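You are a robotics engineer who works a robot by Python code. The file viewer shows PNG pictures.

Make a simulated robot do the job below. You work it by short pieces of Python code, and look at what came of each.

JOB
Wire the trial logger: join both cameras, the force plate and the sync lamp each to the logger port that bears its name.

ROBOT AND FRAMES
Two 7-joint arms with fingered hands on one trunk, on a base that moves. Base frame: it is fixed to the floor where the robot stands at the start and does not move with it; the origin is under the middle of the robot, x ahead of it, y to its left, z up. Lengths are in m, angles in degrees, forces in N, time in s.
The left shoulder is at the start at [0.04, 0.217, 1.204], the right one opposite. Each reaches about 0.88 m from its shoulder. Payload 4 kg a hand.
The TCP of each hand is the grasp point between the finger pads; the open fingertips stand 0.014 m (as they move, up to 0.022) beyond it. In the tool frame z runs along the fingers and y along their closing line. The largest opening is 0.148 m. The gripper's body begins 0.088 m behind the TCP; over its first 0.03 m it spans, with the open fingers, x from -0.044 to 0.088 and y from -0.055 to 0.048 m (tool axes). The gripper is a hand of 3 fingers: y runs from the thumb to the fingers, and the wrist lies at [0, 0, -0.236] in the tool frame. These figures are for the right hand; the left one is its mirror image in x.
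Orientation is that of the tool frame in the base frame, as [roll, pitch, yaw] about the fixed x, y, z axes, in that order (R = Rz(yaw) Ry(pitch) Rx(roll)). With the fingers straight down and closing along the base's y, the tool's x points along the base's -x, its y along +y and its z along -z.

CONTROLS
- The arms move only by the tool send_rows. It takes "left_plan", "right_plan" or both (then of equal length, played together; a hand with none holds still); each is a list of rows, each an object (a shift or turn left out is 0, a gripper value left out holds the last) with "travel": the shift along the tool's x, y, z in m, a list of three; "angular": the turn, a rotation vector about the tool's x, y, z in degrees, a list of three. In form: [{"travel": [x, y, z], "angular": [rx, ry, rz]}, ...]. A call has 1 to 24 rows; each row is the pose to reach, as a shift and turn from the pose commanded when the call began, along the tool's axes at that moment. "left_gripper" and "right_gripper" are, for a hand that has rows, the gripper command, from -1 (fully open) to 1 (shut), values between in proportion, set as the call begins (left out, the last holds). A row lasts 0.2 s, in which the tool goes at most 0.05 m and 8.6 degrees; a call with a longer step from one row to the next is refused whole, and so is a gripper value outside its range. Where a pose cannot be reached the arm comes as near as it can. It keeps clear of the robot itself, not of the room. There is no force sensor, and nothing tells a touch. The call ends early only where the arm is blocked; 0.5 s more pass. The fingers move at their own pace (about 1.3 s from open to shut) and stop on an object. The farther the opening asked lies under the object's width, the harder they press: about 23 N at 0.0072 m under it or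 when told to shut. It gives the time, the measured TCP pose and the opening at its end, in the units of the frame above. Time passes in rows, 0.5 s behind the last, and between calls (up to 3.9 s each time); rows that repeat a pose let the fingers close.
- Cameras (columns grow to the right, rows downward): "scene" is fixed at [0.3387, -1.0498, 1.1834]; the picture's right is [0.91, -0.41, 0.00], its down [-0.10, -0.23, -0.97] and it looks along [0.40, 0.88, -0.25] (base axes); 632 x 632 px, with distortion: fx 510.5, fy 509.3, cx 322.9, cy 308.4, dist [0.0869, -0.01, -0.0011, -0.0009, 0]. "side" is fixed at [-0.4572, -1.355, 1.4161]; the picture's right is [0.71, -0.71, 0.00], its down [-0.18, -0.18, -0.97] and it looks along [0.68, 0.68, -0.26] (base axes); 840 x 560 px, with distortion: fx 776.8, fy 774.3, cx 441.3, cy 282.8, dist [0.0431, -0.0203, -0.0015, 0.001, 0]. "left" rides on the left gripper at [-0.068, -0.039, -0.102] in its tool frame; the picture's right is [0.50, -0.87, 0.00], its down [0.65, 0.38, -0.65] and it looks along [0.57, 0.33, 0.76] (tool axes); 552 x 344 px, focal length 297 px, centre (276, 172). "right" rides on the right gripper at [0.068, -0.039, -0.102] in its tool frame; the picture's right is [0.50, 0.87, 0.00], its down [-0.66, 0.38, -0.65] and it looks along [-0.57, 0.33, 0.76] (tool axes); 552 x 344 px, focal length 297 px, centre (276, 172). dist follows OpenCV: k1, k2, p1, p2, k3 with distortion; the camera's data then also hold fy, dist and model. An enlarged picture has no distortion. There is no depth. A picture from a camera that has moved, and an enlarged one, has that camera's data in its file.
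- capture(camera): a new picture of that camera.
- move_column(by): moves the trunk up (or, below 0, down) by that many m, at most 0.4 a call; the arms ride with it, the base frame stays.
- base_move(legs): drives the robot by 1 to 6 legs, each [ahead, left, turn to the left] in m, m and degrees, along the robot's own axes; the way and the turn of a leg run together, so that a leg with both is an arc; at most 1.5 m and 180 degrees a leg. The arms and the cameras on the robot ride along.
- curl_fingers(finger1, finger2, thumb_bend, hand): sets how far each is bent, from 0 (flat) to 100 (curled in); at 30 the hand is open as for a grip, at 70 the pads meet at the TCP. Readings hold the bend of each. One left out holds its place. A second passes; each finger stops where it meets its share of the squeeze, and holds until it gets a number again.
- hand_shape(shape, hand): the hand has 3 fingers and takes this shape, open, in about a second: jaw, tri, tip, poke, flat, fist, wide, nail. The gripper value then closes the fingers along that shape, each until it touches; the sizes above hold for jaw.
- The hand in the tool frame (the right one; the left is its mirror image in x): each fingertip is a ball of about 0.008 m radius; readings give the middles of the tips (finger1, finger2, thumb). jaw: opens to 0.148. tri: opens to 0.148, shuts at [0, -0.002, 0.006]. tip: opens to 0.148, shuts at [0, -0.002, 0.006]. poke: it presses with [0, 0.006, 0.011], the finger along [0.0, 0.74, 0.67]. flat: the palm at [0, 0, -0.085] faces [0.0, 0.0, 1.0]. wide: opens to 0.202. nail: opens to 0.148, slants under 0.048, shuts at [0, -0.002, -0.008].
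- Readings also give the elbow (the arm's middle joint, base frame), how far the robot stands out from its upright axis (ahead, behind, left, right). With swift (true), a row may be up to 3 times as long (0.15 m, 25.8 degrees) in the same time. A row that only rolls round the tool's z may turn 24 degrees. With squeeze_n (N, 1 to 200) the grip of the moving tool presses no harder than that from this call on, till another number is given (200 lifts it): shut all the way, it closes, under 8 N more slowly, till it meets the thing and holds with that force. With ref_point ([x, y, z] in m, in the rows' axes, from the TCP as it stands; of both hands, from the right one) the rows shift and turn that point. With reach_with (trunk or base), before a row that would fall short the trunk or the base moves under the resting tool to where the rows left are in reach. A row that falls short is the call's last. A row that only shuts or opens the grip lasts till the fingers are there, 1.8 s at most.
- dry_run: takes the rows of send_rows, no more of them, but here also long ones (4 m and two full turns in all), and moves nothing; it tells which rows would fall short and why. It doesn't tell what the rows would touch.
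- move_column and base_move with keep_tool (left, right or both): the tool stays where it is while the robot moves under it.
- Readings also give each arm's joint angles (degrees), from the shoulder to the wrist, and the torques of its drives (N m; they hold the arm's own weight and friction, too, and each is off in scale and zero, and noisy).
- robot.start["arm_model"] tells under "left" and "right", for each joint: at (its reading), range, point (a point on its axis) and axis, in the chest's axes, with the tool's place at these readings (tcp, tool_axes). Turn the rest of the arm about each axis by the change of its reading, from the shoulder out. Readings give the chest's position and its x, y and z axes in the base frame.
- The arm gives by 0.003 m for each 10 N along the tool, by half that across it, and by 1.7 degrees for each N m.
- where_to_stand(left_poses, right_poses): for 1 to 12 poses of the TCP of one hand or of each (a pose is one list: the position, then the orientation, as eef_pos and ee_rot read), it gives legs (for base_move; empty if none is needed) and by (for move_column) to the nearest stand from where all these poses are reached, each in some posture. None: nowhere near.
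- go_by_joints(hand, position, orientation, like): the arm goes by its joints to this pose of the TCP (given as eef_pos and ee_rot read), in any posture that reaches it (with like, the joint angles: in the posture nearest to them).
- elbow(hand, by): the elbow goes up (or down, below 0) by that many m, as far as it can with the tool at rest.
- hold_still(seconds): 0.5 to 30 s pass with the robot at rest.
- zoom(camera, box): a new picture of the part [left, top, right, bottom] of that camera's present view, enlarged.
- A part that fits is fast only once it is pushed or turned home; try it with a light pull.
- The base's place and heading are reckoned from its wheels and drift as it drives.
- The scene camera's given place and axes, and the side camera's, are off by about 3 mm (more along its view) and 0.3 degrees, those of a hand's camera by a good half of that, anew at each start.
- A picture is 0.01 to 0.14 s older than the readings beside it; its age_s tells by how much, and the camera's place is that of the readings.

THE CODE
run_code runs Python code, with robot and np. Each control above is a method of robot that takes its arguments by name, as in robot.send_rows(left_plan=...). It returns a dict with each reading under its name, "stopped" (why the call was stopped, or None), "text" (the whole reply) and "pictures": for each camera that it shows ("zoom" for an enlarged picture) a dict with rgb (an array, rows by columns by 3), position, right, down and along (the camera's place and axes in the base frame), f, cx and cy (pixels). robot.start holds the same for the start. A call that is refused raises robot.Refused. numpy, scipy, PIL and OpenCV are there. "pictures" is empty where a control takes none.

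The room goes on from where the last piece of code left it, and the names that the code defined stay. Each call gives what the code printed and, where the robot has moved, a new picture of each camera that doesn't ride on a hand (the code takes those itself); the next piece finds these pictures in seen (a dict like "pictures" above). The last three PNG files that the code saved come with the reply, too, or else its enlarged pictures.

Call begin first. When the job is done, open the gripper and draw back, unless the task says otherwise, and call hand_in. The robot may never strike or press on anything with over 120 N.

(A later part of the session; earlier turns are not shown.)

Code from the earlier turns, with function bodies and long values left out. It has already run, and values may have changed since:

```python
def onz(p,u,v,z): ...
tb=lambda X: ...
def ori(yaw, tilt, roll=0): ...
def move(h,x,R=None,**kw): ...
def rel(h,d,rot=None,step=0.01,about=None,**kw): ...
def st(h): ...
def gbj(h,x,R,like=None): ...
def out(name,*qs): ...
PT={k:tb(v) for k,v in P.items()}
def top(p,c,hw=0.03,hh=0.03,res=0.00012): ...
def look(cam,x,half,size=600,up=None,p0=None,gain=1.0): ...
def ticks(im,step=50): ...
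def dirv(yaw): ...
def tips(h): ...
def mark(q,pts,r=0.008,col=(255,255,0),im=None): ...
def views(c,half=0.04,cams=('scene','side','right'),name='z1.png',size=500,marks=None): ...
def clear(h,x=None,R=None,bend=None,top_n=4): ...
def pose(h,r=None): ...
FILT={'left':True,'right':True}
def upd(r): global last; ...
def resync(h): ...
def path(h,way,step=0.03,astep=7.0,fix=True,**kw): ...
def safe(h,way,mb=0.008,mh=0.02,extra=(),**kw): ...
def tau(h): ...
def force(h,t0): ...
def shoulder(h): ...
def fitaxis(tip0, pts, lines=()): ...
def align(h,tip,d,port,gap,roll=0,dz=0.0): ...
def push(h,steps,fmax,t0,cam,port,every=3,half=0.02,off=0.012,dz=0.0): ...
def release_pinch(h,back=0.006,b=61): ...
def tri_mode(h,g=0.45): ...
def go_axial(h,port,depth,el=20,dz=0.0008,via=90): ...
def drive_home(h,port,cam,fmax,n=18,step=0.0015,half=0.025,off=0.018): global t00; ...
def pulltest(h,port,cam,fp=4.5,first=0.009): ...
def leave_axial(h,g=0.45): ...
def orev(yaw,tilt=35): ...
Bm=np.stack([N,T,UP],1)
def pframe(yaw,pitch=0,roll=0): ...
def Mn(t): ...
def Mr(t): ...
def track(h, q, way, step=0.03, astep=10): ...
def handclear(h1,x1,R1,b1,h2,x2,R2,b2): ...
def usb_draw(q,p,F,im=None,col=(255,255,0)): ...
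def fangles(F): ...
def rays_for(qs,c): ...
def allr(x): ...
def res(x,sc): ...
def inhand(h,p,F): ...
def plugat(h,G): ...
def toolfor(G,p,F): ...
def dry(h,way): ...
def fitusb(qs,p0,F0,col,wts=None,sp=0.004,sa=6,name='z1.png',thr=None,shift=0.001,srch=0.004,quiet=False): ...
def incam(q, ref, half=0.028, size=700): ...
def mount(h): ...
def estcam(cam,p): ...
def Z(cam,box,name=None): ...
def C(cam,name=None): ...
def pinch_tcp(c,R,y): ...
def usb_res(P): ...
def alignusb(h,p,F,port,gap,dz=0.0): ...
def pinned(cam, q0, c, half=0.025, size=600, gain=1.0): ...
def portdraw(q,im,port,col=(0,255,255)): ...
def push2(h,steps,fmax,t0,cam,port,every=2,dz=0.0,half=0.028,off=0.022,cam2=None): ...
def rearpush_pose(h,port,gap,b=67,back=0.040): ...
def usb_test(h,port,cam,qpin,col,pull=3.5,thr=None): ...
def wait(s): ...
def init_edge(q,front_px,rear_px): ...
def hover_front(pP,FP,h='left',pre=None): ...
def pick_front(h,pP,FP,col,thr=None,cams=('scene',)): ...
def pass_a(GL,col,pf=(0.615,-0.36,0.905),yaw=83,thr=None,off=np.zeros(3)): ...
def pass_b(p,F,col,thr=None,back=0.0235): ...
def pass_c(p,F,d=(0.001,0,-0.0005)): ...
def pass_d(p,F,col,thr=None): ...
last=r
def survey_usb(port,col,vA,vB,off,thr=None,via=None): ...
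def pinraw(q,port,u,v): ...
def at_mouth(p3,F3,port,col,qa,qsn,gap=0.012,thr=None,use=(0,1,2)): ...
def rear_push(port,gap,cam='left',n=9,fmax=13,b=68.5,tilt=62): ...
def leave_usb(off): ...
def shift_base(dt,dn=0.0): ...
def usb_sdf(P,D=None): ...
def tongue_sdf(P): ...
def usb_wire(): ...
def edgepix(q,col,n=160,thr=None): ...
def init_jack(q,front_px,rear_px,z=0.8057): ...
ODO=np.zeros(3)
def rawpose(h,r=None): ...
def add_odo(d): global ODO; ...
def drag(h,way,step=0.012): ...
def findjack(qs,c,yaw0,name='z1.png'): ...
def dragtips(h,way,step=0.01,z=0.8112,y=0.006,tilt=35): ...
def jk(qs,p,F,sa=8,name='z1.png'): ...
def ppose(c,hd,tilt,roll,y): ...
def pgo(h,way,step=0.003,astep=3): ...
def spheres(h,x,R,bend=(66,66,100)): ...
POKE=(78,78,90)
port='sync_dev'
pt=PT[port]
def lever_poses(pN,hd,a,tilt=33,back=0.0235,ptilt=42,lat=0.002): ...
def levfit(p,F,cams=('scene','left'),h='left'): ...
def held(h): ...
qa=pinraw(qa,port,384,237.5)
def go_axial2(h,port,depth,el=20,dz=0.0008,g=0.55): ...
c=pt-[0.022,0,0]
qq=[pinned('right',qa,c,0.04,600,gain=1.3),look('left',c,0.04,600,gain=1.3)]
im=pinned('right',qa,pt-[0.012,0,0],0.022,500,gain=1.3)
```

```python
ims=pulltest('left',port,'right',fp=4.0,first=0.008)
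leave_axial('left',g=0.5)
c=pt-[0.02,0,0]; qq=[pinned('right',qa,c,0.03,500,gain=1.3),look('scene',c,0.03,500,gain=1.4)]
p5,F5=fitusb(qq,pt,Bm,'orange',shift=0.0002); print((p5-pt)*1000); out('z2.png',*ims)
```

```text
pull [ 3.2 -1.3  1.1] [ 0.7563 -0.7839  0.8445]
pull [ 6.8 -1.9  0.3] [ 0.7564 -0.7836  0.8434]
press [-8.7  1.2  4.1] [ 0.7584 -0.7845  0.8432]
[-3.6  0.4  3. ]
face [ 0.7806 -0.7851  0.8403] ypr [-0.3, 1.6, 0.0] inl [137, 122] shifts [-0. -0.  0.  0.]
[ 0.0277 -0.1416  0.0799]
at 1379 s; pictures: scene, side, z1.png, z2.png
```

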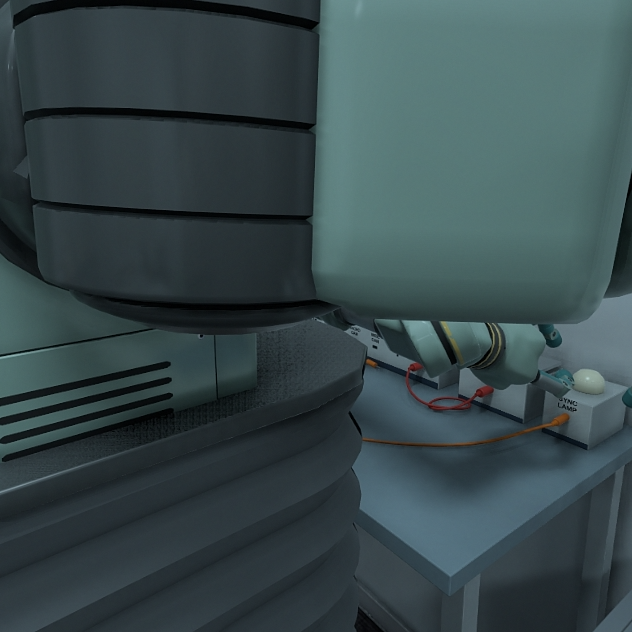

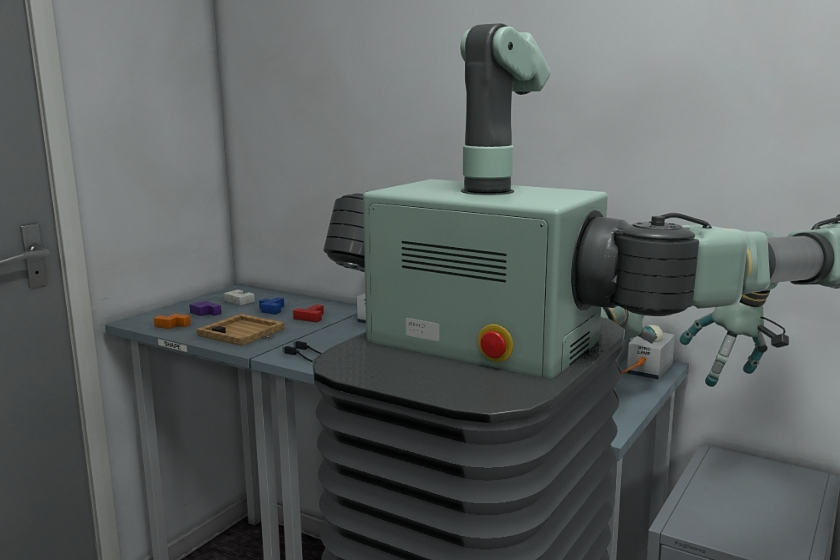

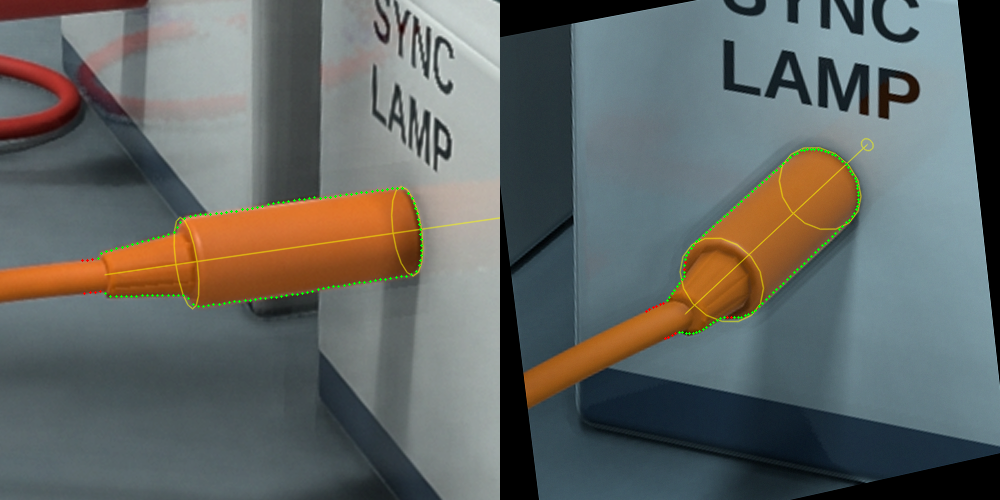

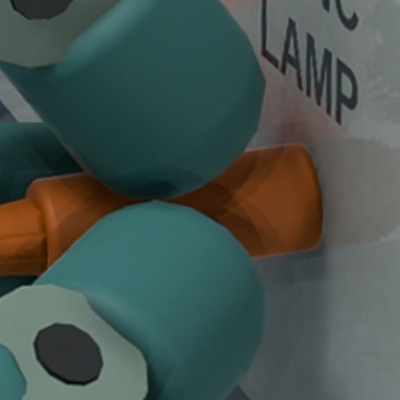

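```python
safe('left',[([0.64,-0.72,1.0],ori(180,-35)),([0.60,-0.50,1.03],ori(160,-10))]); st('left')
X,R=pose('right'); safe('right',[(tb(X)+[-0.03,-0.02,0.08],R),([0.60,-0.98,1.03],ori(170,-5))]); st('right')
shift_base(0.33,0.001); OFF=np.zeros(3)
qs=views([0.75,-0.39,0.806],0.06,cams=('scene','side'),name='z2.png',size=600)
def topmap(c=(0.62,-0.5),hw=0.36,hh=0.2,cam='scene',name='z3.png'):
    a=C(cam); im=top(a,[c[0],c[1],0.802],hw,hh,0.0005); im=im['rgb'] if isinstance(im,dict) else im
    out(name,ticks(np.clip(im*1.4,0,255).astype(np.uint8),100)); print('map: t=%.3f-0.0005*u, n=%.3f-0.0005*v'%(c[1]+hw,c[0]+hh))
topmap((0.62,-0.49),0.34)
```

```text
left tb [ 0.5998 -0.4998  1.0303] yaw 160.0 tilt -9.9 roll -0.1 q [77, 47, -58, 110, 132, -135, -92] bend [60.0, 60.0, 60.0] tips [[-0.0235, 0.0126, 0.006], [0.0231, 0.0129, 0.0064], [-0.0008, -0.0259, 0.0063]]
right tb [ 0.5999 -0.9803  1.03  ] yaw 169.9 tilt -4.9 roll -0.0 q [110, 45, -106, 107, 129, -100, -79] bend [40.0, 30.0, 38.0] tips [[0.055, 0.0322, 0.006], [-0.0697, 0.0394, 0.0053], [0.0003, -0.0639, 0.006]]
left moved [-0.0008  0.3403 -0.0001]
right moved [0.0011 0.3408 0.0006]
chest [ 0.1052 -0.4075  1.1979] 14.792267605829826
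map: t=-0.150-0.0005*u, n=0.820-0.0005*v
at 1390 s; pictures: scene, side, z2.png, z3.png
```

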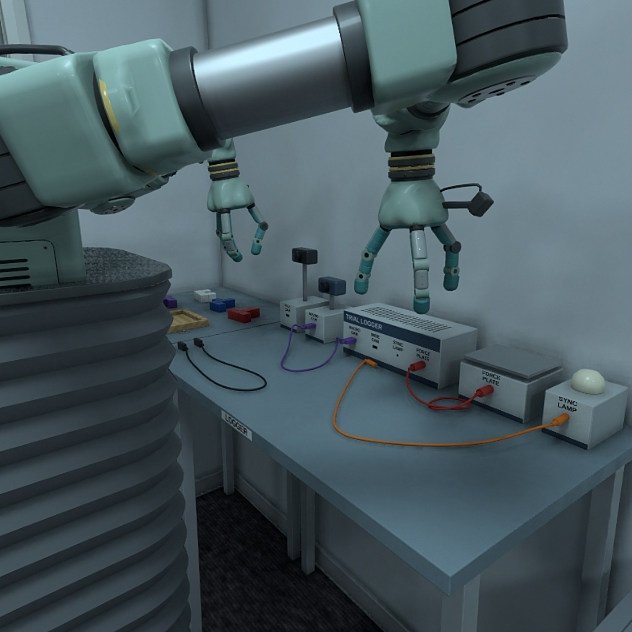

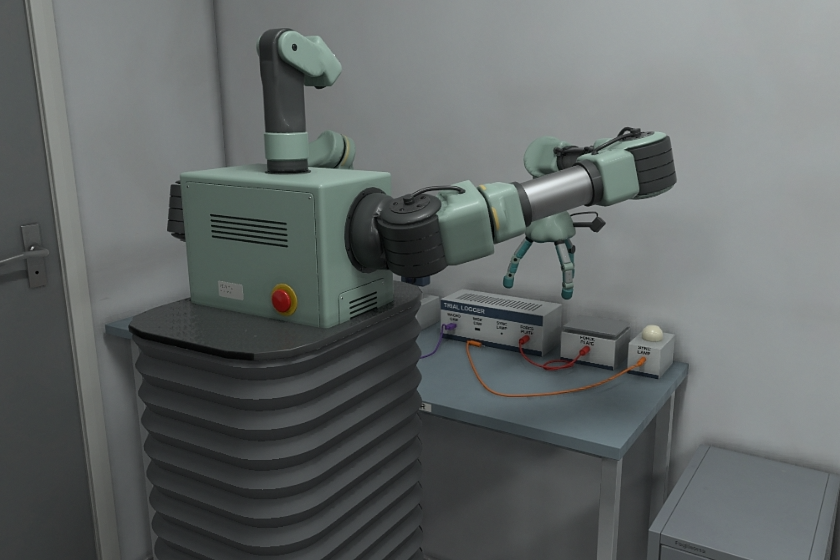

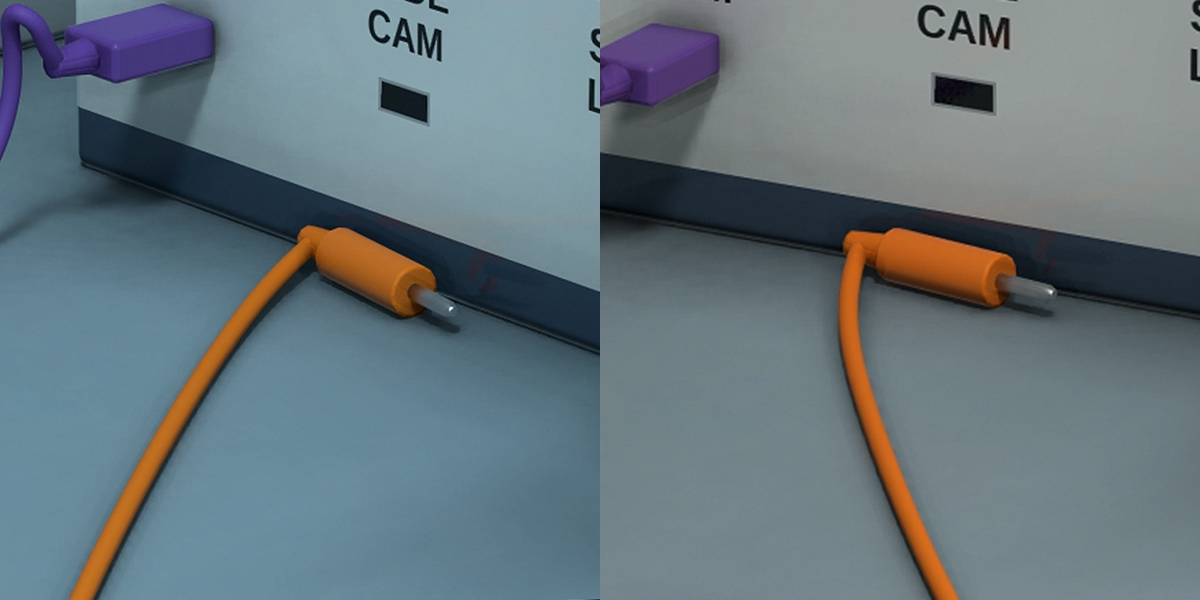

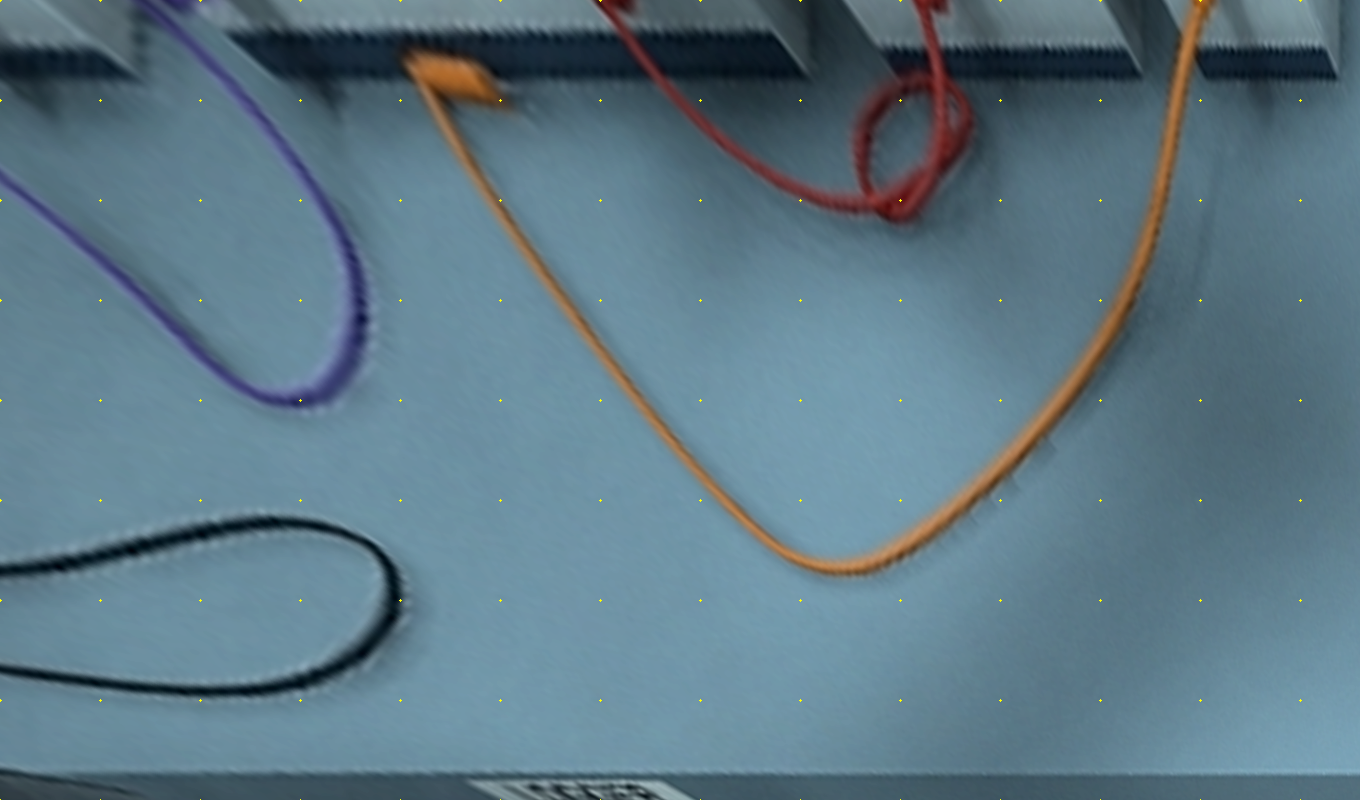

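```python
safe('left',[([0.53,-0.14,1.12],ori(150,0))])
gbj('left',[0.53,-0.14,1.12],ori(150,0),like=[108,57,-100,108,-116,111,-16]); resync('left')
upd(robot.hand_shape(shape='poke',hand='left')); wait(1.0); st('left')
Rh=ori(120,-40)
def thumb(c,R): return pinch_tcp(c,R,0.0),R
wayh=[thumb([0.69,-0.44,0.86],Rh),thumb([0.69,-0.44,0.81],Rh),thumb([0.635,-0.395,0.81],Rh),thumb([0.57,-0.395,0.81],Rh),thumb([0.51,-0.43,0.81],Rh)]
dry('left',[([0.62,-0.33,0.98],ori(130,-25))]+wayh)
for x,R in wayh[1:]: print(clear('left',x,R,POKE,4),[ (s[0],s[1].round(3)) for s in spheres('left',x,R,POKE) if s[0] in('cam','wrist2')])
```

```text
left tb [ 0.5303 -0.1419  1.1201] yaw 149.8 tilt 0.2 roll 0.0 q [118, 52, -98, 110, -110, 120, -13] bend [78.0, 78.0, 90.0] tips [[-0.0167, 0.0108, -0.0332], [0.0172, 0.0094, -0.0318], [0.0004, 0.0002, 0.0071]]
left 11 every row is in reach
left fingertips at the last pose, as now bent (base frame): [[0.589, -0.256, 0.834], [0.566, -0.28, 0.833], [0.601, -0.291, 0.81]]
[(('th0', 'table'), np.float64(0.8)), (('f12', 'table'), np.float64(14.0)), (('f22', 'table'), np.float64(14.0)), (('f11', 'table'), np.float64(14.0))] [('cam', array([ 0.734, -0.366,  0.927])), ('wrist2', array([ 0.612, -0.305,  0.995]))]
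[(('th0', 'table'), np.float64(0.8)), (('f12', 'table'), np.float64(14.0)), (('f22', 'table'), np.float64(14.0)), (('f11', 'table'), np.float64(14.0))] [('cam', array([ 0.679, -0.321,  0.927])), ('wrist2', array([ 0.557, -0.26 ,  0.995]))]
[(('th0', 'table'), np.float64(0.8)), (('f12', 'table'), np.float64(14.0)), (('f22', 'table'), np.float64(14.0)), (('f11', 'table'), np.float64(14.0))] [('cam', array([ 0.614, -0.321,  0.927])), ('wrist2', array([ 0.492, -0.26 ,  0.995]))]
[(('th0', 'table'), np.float64(0.8)), (('f12', 'table'), np.float64(14.0)), (('f22', 'table'), np.float64(14.0)), (('f11', 'table'), np.float64(14.0))] [('cam', array([ 0.554, -0.356,  0.927])), ('wrist2', array([ 0.432, -0.295,  0.995]))]
at 1402 s; pictures: scene, side
```

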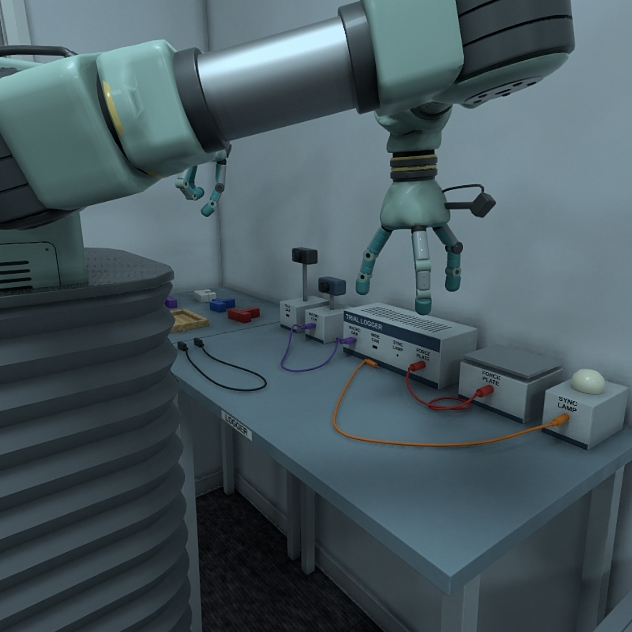

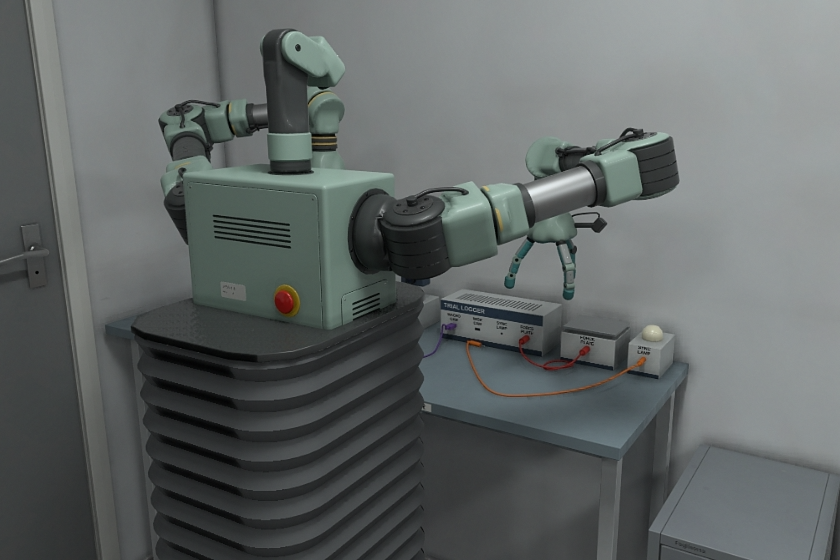

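```python
Rh=ori(105,-30)
safe('left',[([0.62,-0.33,0.98],ori(130,-25)),thumb([0.686,-0.446,0.86],Rh)]); move('left',*thumb([0.686,-0.446,0.815],Rh),step=0.012); move('left',*thumb([0.686,-0.446,0.8088],Rh),step=0.003); FILT['left']=False
t_=tau('left'); print(tips('left')[2])
a1=look('scene',[0.70,-0.42,0.805],0.08,500,gain=1.4)
pgo('left',[thumb([0.635,-0.40,0.8088],Rh)],step=0.008); print(force('left',t_),tips('left')[2])
a2=look('scene',[0.70,-0.42,0.805],0.08,500,gain=1.4); a3=look('side',[0.70,-0.42,0.805],0.08,500,gain=1.4); out('z1.png',a1,a2,a3)
```

```text
[ 0.6858 -0.4464  0.8079]
[ 0.6 -1.   0.7] [ 0.6347 -0.4005  0.8077]
at 1412 s; pictures: scene, side, z1.png
```

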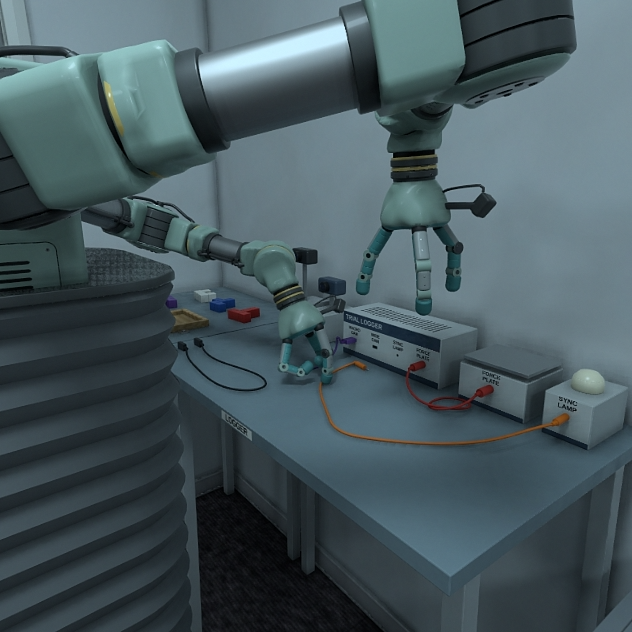

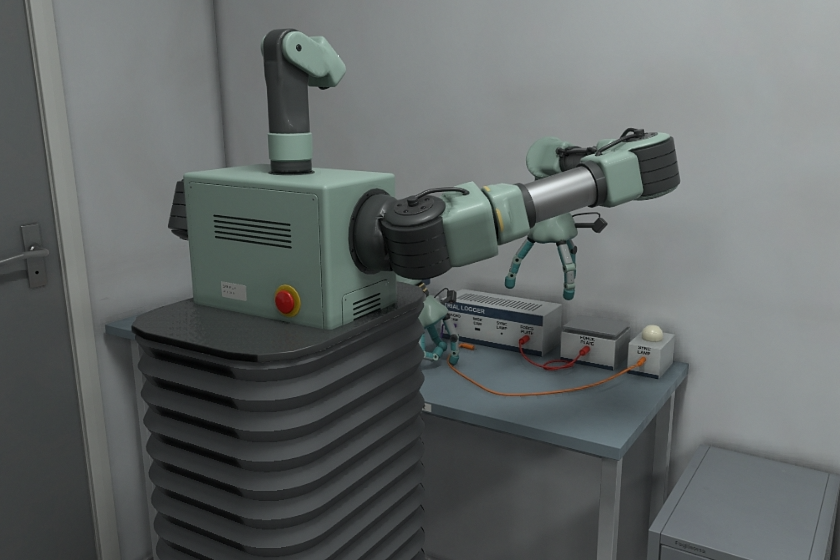

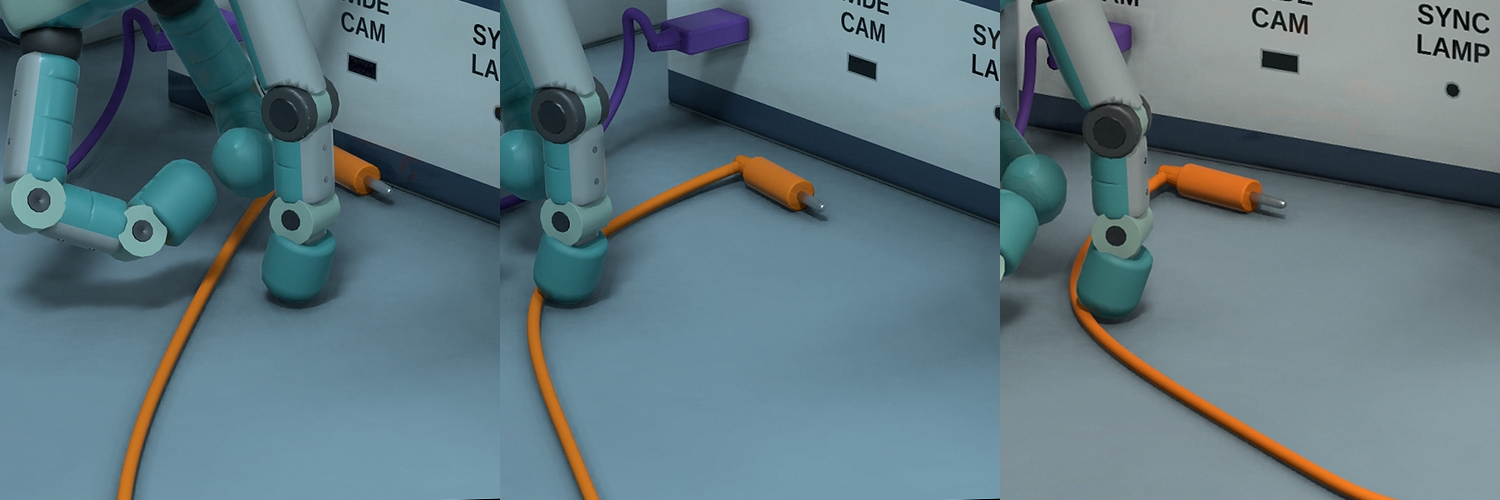

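```python
Rh2=ori(95,-30)
pgo('left',[thumb([0.59,-0.385,0.8088],Rh),thumb([0.545,-0.39,0.8088],Rh2)],step=0.01); print(force('left',t_),tips('left')[2])
a2=look('scene',[0.64,-0.40,0.805],0.09,600,gain=1.4); a3=look('side',[0.64,-0.40,0.805],0.09,600,gain=1.4); out('z1.png',a2,a3); topmap((0.62,-0.49),0.34)
```

```text
[1.2 0.8 3.4] [ 0.5446 -0.3904  0.8077]
map: t=-0.150-0.0005*u, n=0.820-0.0005*v
at 1414 s; pictures: scene, side, z1.png, z3.png
```

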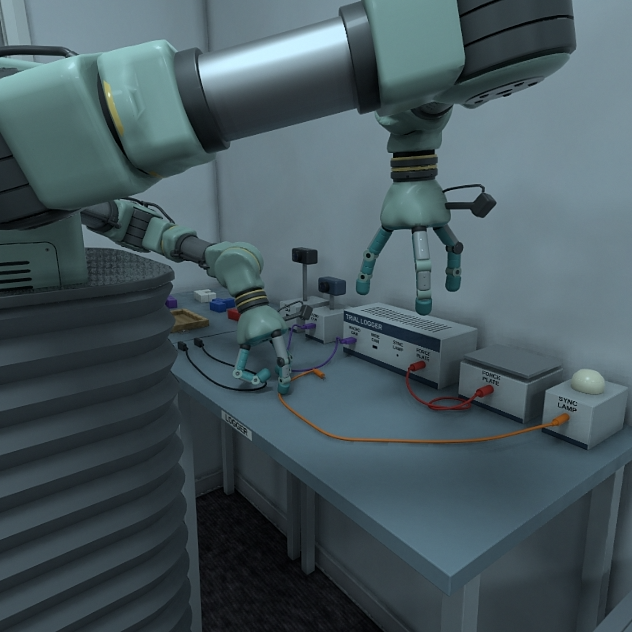

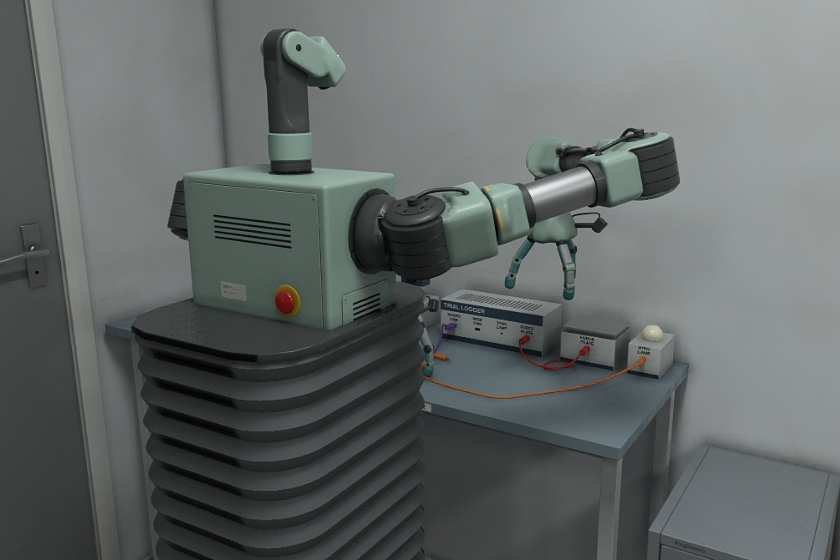

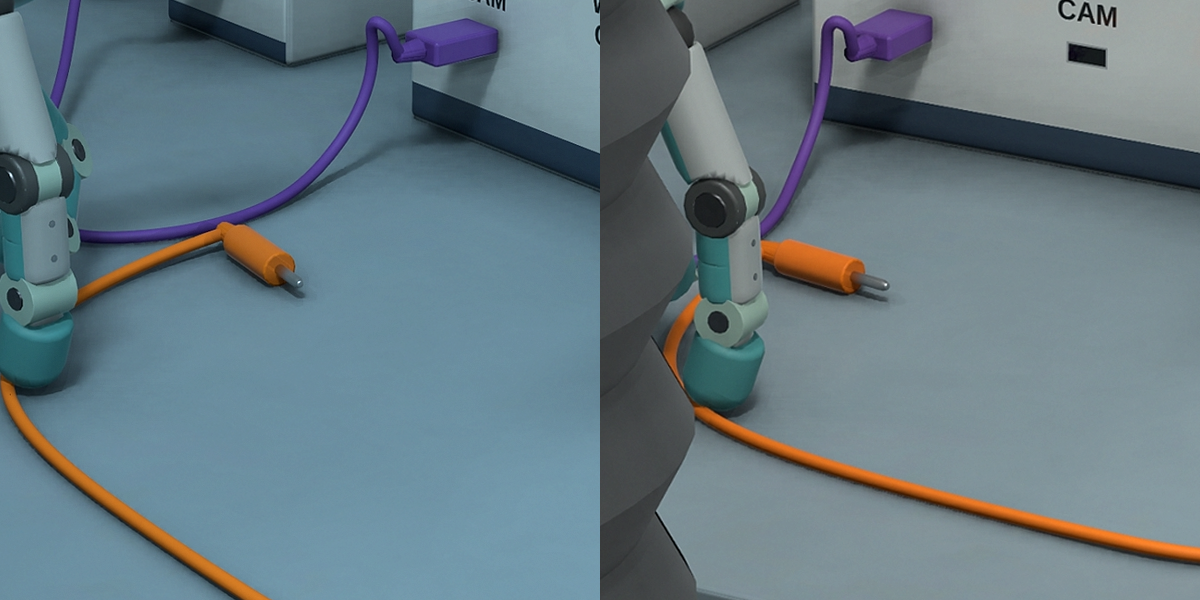

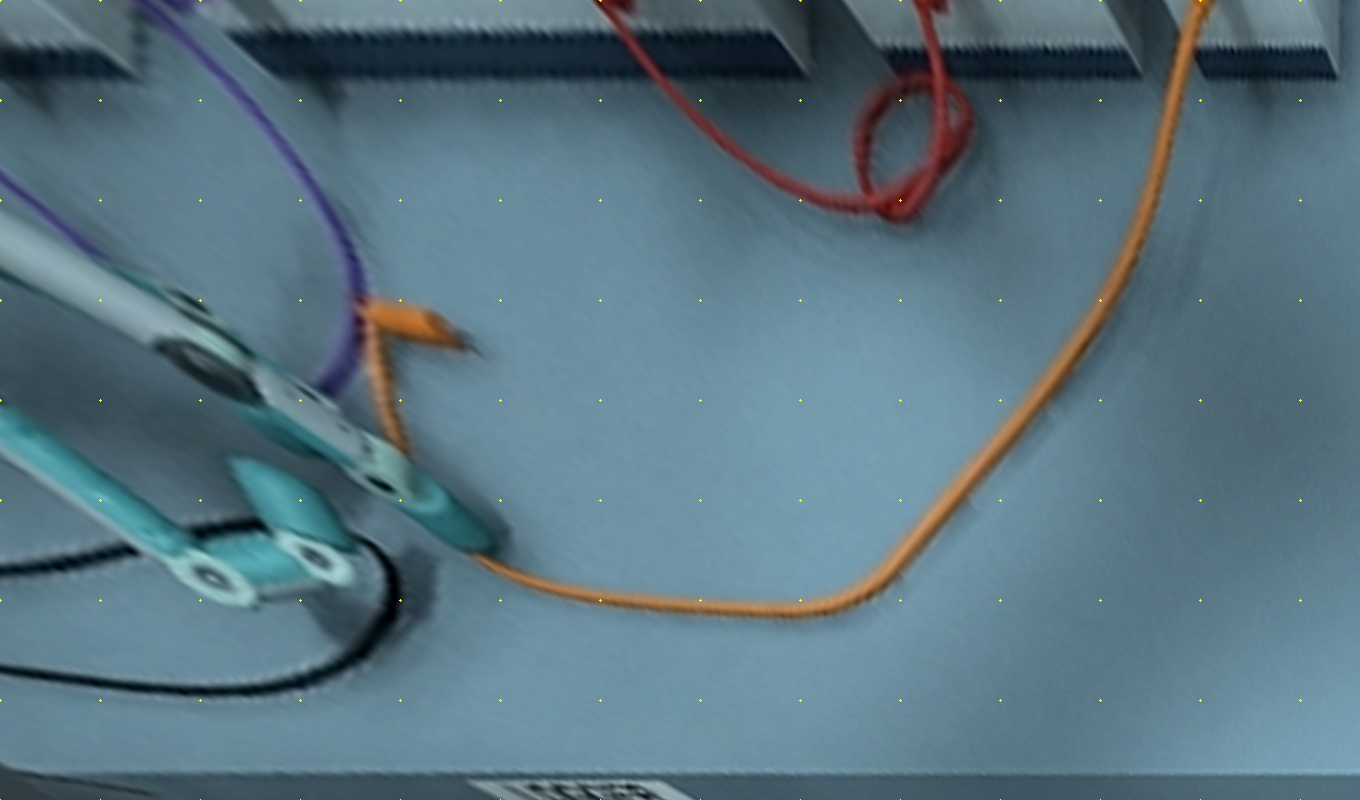

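```python
rel('left',[0.006,-0.006,0.0],step=0.004); FILT['left']=True; rel('left',[0,0,0.02],step=0.007); move('left',*thumb([0.60,-0.37,0.86],Rh2),step=0.02)
qs=views([0.655,-0.36,0.806],0.05,cams=('scene','side','left'),name='z2.png'); out('z2.png',*[ticks(q['rgb'].copy()) for q in qs])
```

```text
at 1418 s; pictures: scene, side, z2.png
```

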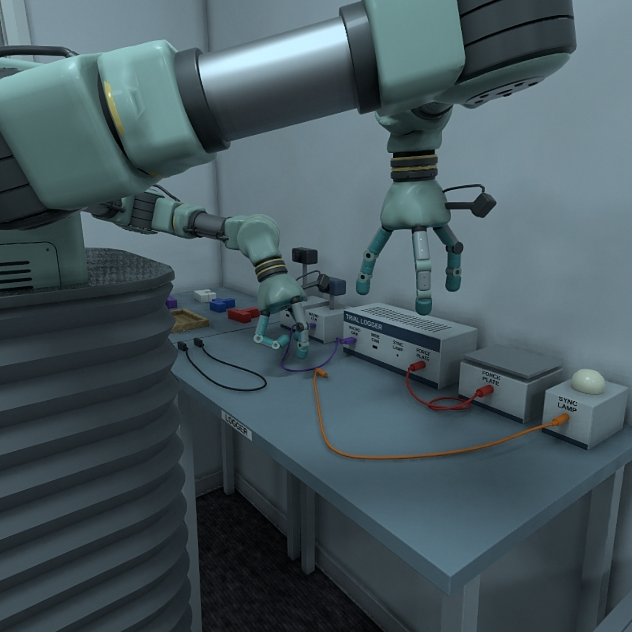

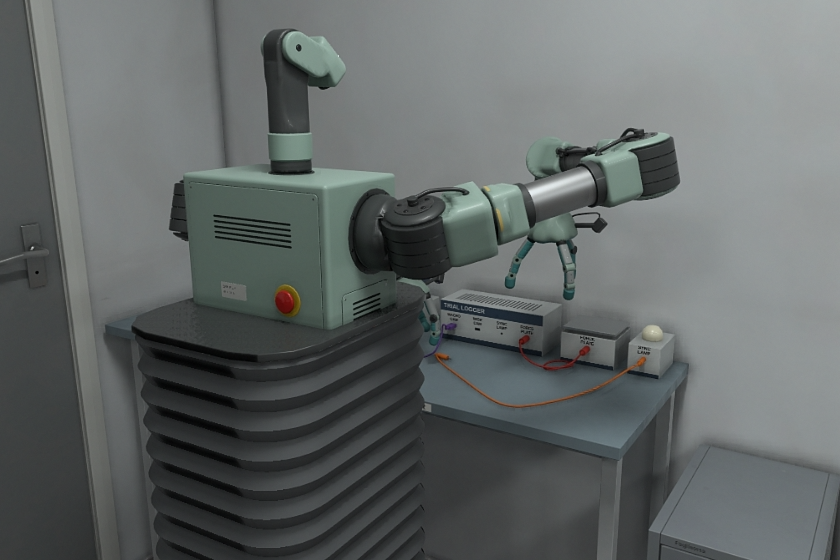

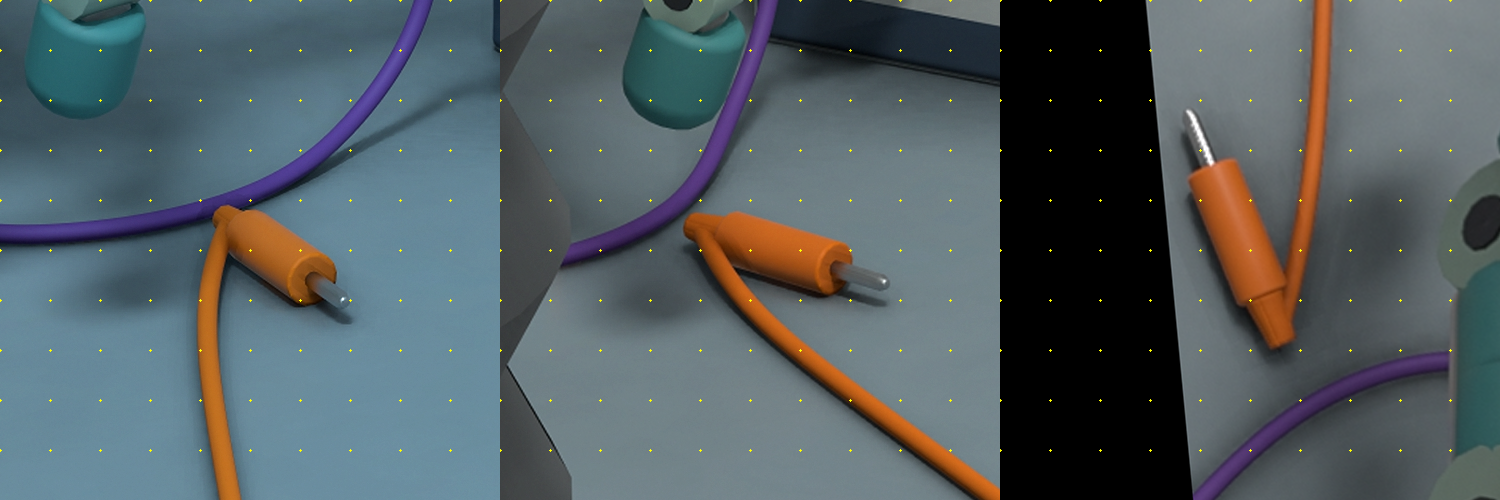

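```python
safe('left',[([0.60,-0.25,0.95],ori(110,-25))])
upd(robot.hand_shape(shape='poke',hand='right')); wait(1.0); st('right')
topmap((0.62,-0.52),0.34)
```

```text
right tb [ 0.6014 -0.6433  1.0305] yaw 170.1 tilt -4.8 roll -0.0 q [110, 45, -106, 106, 129, -100, -80] bend [78.0, 78.0, 90.0] tips [[0.0158, 0.0102, -0.0324], [-0.0173, 0.0099, -0.0317], [0.0, -0.0003, 0.0057]]
map: t=-0.180-0.0005*u, n=0.820-0.0005*v
at 1423 s; pictures: scene, side, z3.png
```

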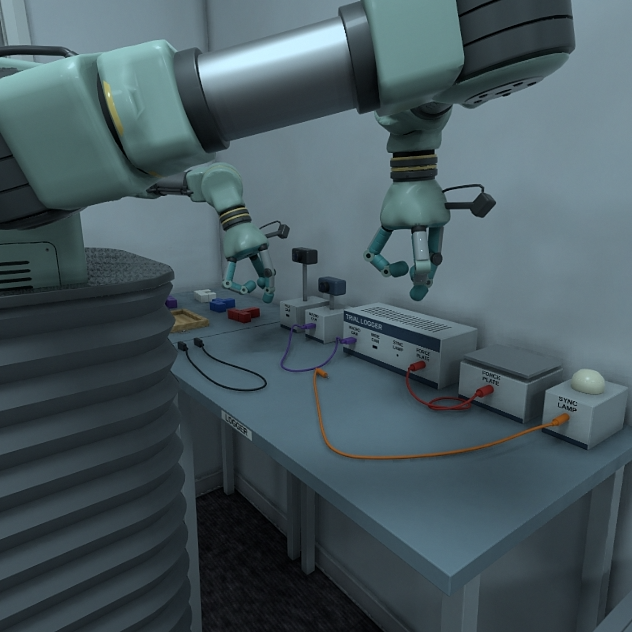

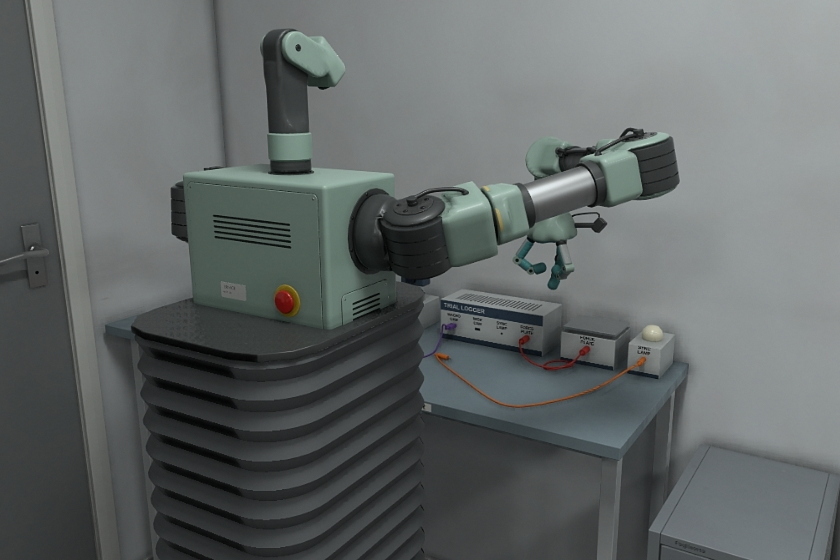

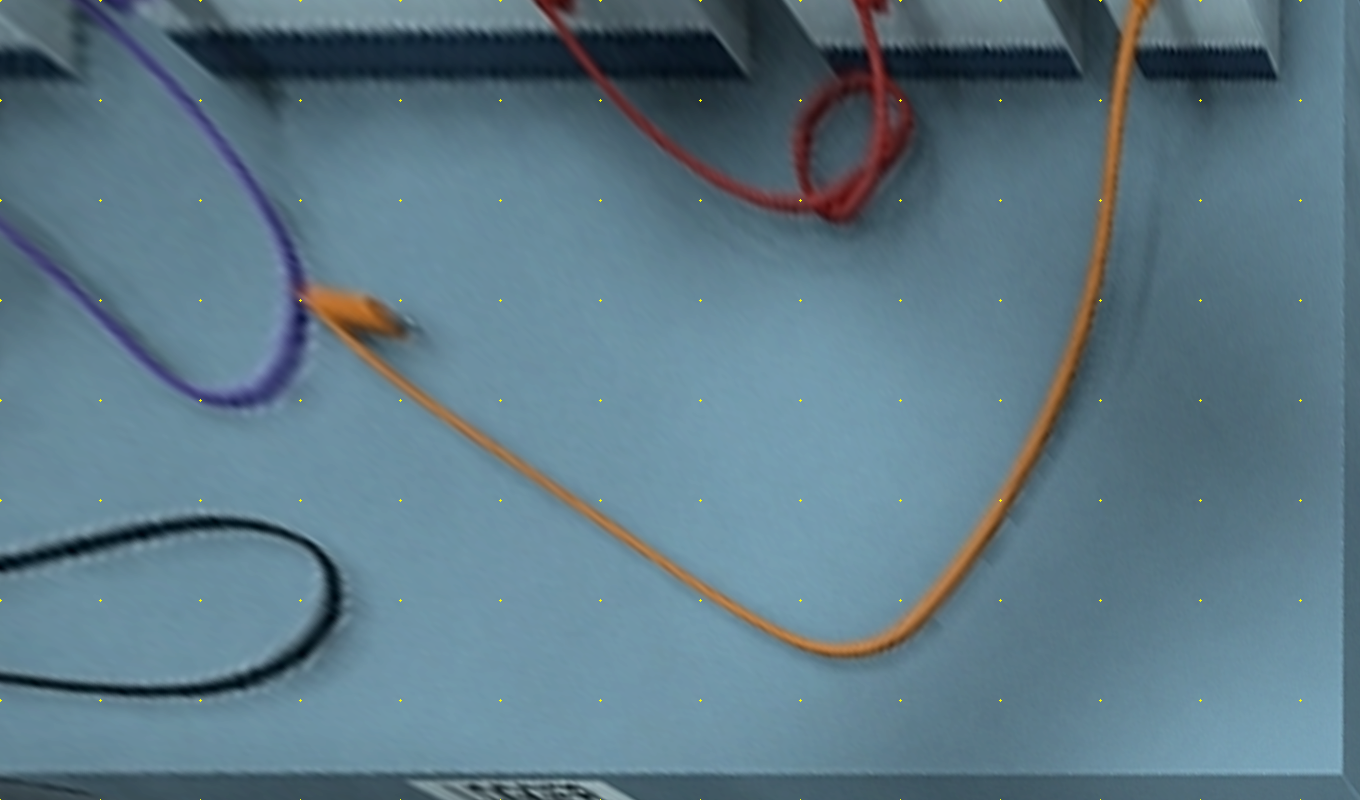

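```python
qs=views([0.655,-0.36,0.806],0.05,cams=('scene','side'),name='z2.png')
p0,F0=init_jack(qs[1],(335,270),(230,235),z=0.806); pF,FF=fitusb(qs,p0,F0,'orange',shift=0.0003,sa=5); pF[2]=0.806; hd=fangles(FF)[0]
c0=pF-0.038*dirv(hd); print(c0)
def arcpt(a,r,off=0.0115): return np.r_[(c0+r*dirv(a)+off*dirv(a-90))[:2],0.8088]
s=arcpt(hd,0.047,0.0125); print(s)
path('left',[thumb(s+[0,0,0.04],Rh2),thumb(s+[0,0,0.016],Rh2)],step=0.015); 
ql_=look('left',pF,0.04,500); qsn=look('scene',pF,0.04,500,gain=1.4)
out('z2.png',mark(ql_,[pF,pF+0.014*dirv(hd),c0,s],0.0005),mark(qsn,[pF,pF+0.014*dirv(hd),c0,s,tips('left')[2]],0.0005))
```

```text
face [ 0.655  -0.3797  0.8056] ypr [-100.5, -0.2, 0.0] inl [68, 82] shifts [-0.1  0.1  0.  -0.1]
[ 0.6619 -0.3424  0.806 ]
[ 0.6411 -0.3863  0.8088]
at 1426 s; pictures: scene, side, z1.png, z2.png
```

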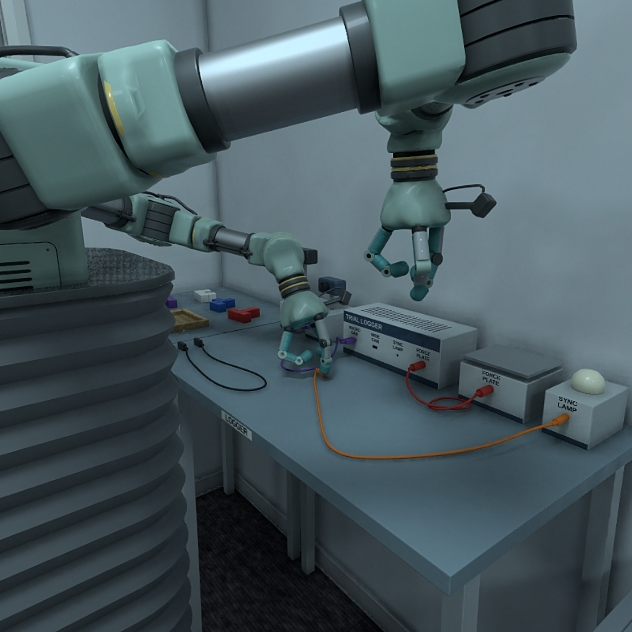

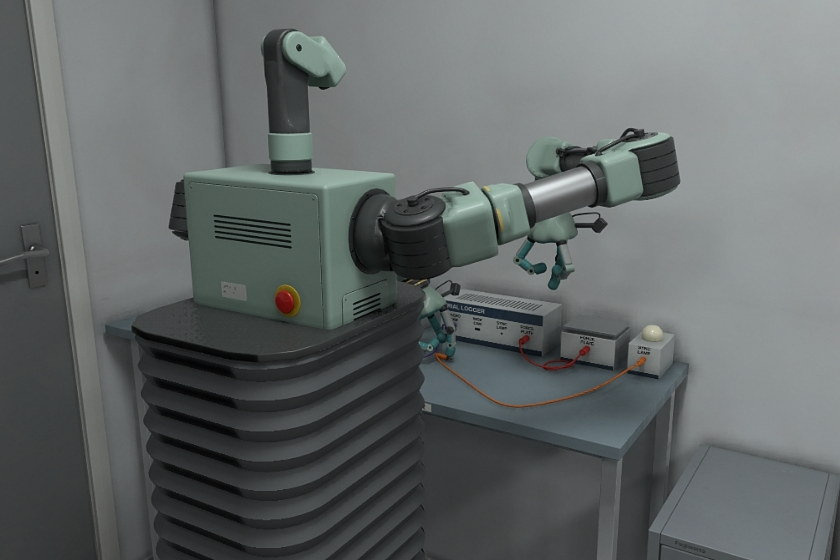

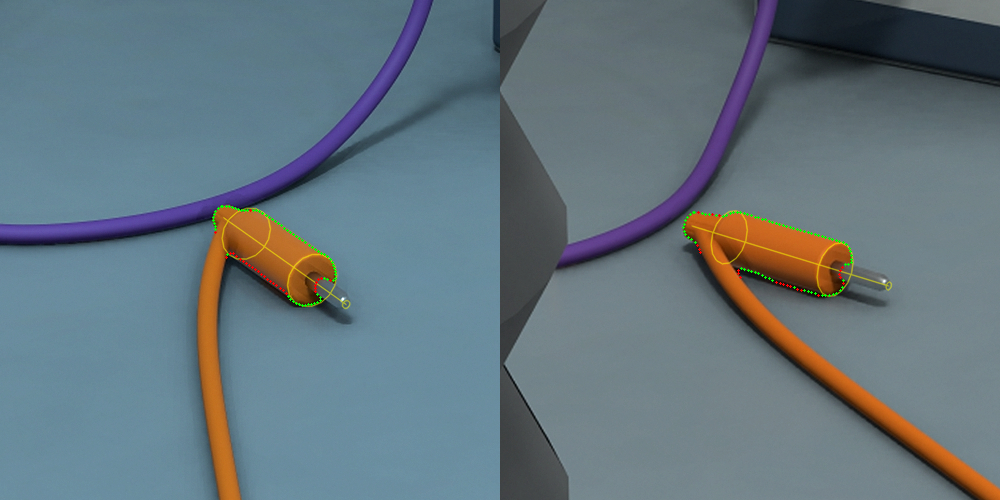

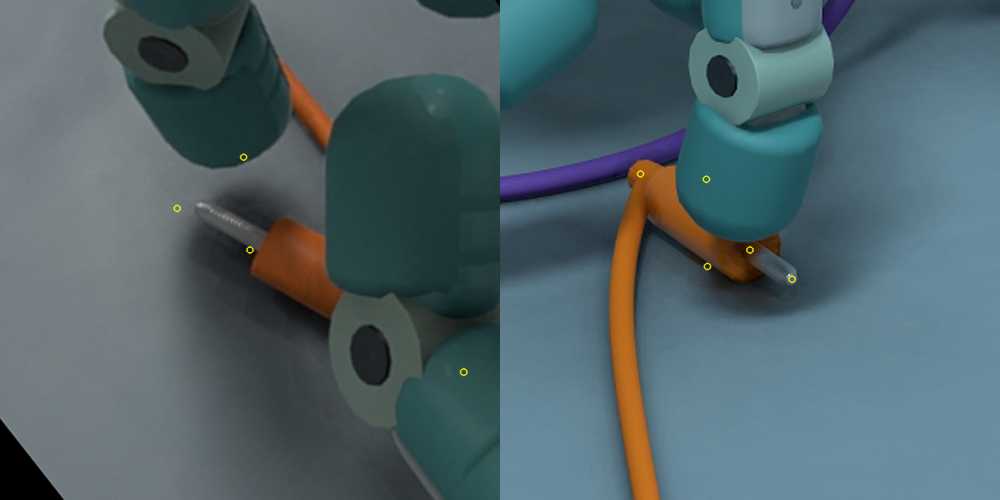

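```python
e=tb(onz(ql_,197,205,0.806))-(pF+0.0138*dirv(hd)); print(e)
add_odo(-np.r_[e[:2],0]); print(ODO)
move('left',*thumb(s+[0,0,0.016],Rh2),step=0.005); move('left',*thumb(s+[0,0,0.0005],Rh2),step=0.004); FILT['left']=False
a1=look('scene',[0.67,-0.37,0.806],0.05,450,gain=1.4)
way=[thumb(arcpt(a,r,o)+[0,0,0.0005],Rh2) for a,r,o in ((hd+12,0.043,0.0105),(hd+28,0.037,0.012),(hd+45,0.034,0.0125))]
pgo('left',way,step=0.004); a2=look('scene',[0.67,-0.37,0.806],0.05,450,gain=1.4)
way=[thumb(arcpt(a,0.034,0.0125)+[0,0,0.0005],Rh2) for a in (hd+60,hd+75,hd+90)]
pgo('left',way,step=0.004); a3=look('scene',[0.67,-0.37,0.806],0.05,450,gain=1.4); out('z1.png',a1,a2,a3)
FILT['left']=True; rel('left',[0,-0.004,0.02],step=0.007); rel('left',[-0.02,0.02,0.05],step=0.02)
qs=views([0.68,-0.35,0.806],0.05,cams=('scene','side'),name='z2.png')
```

```text
[-0.0018  0.0026  0.    ]
[ 0.0018 -0.0032  0.    ]
at 1435 s; pictures: scene, side, z1.png, z2.png
```

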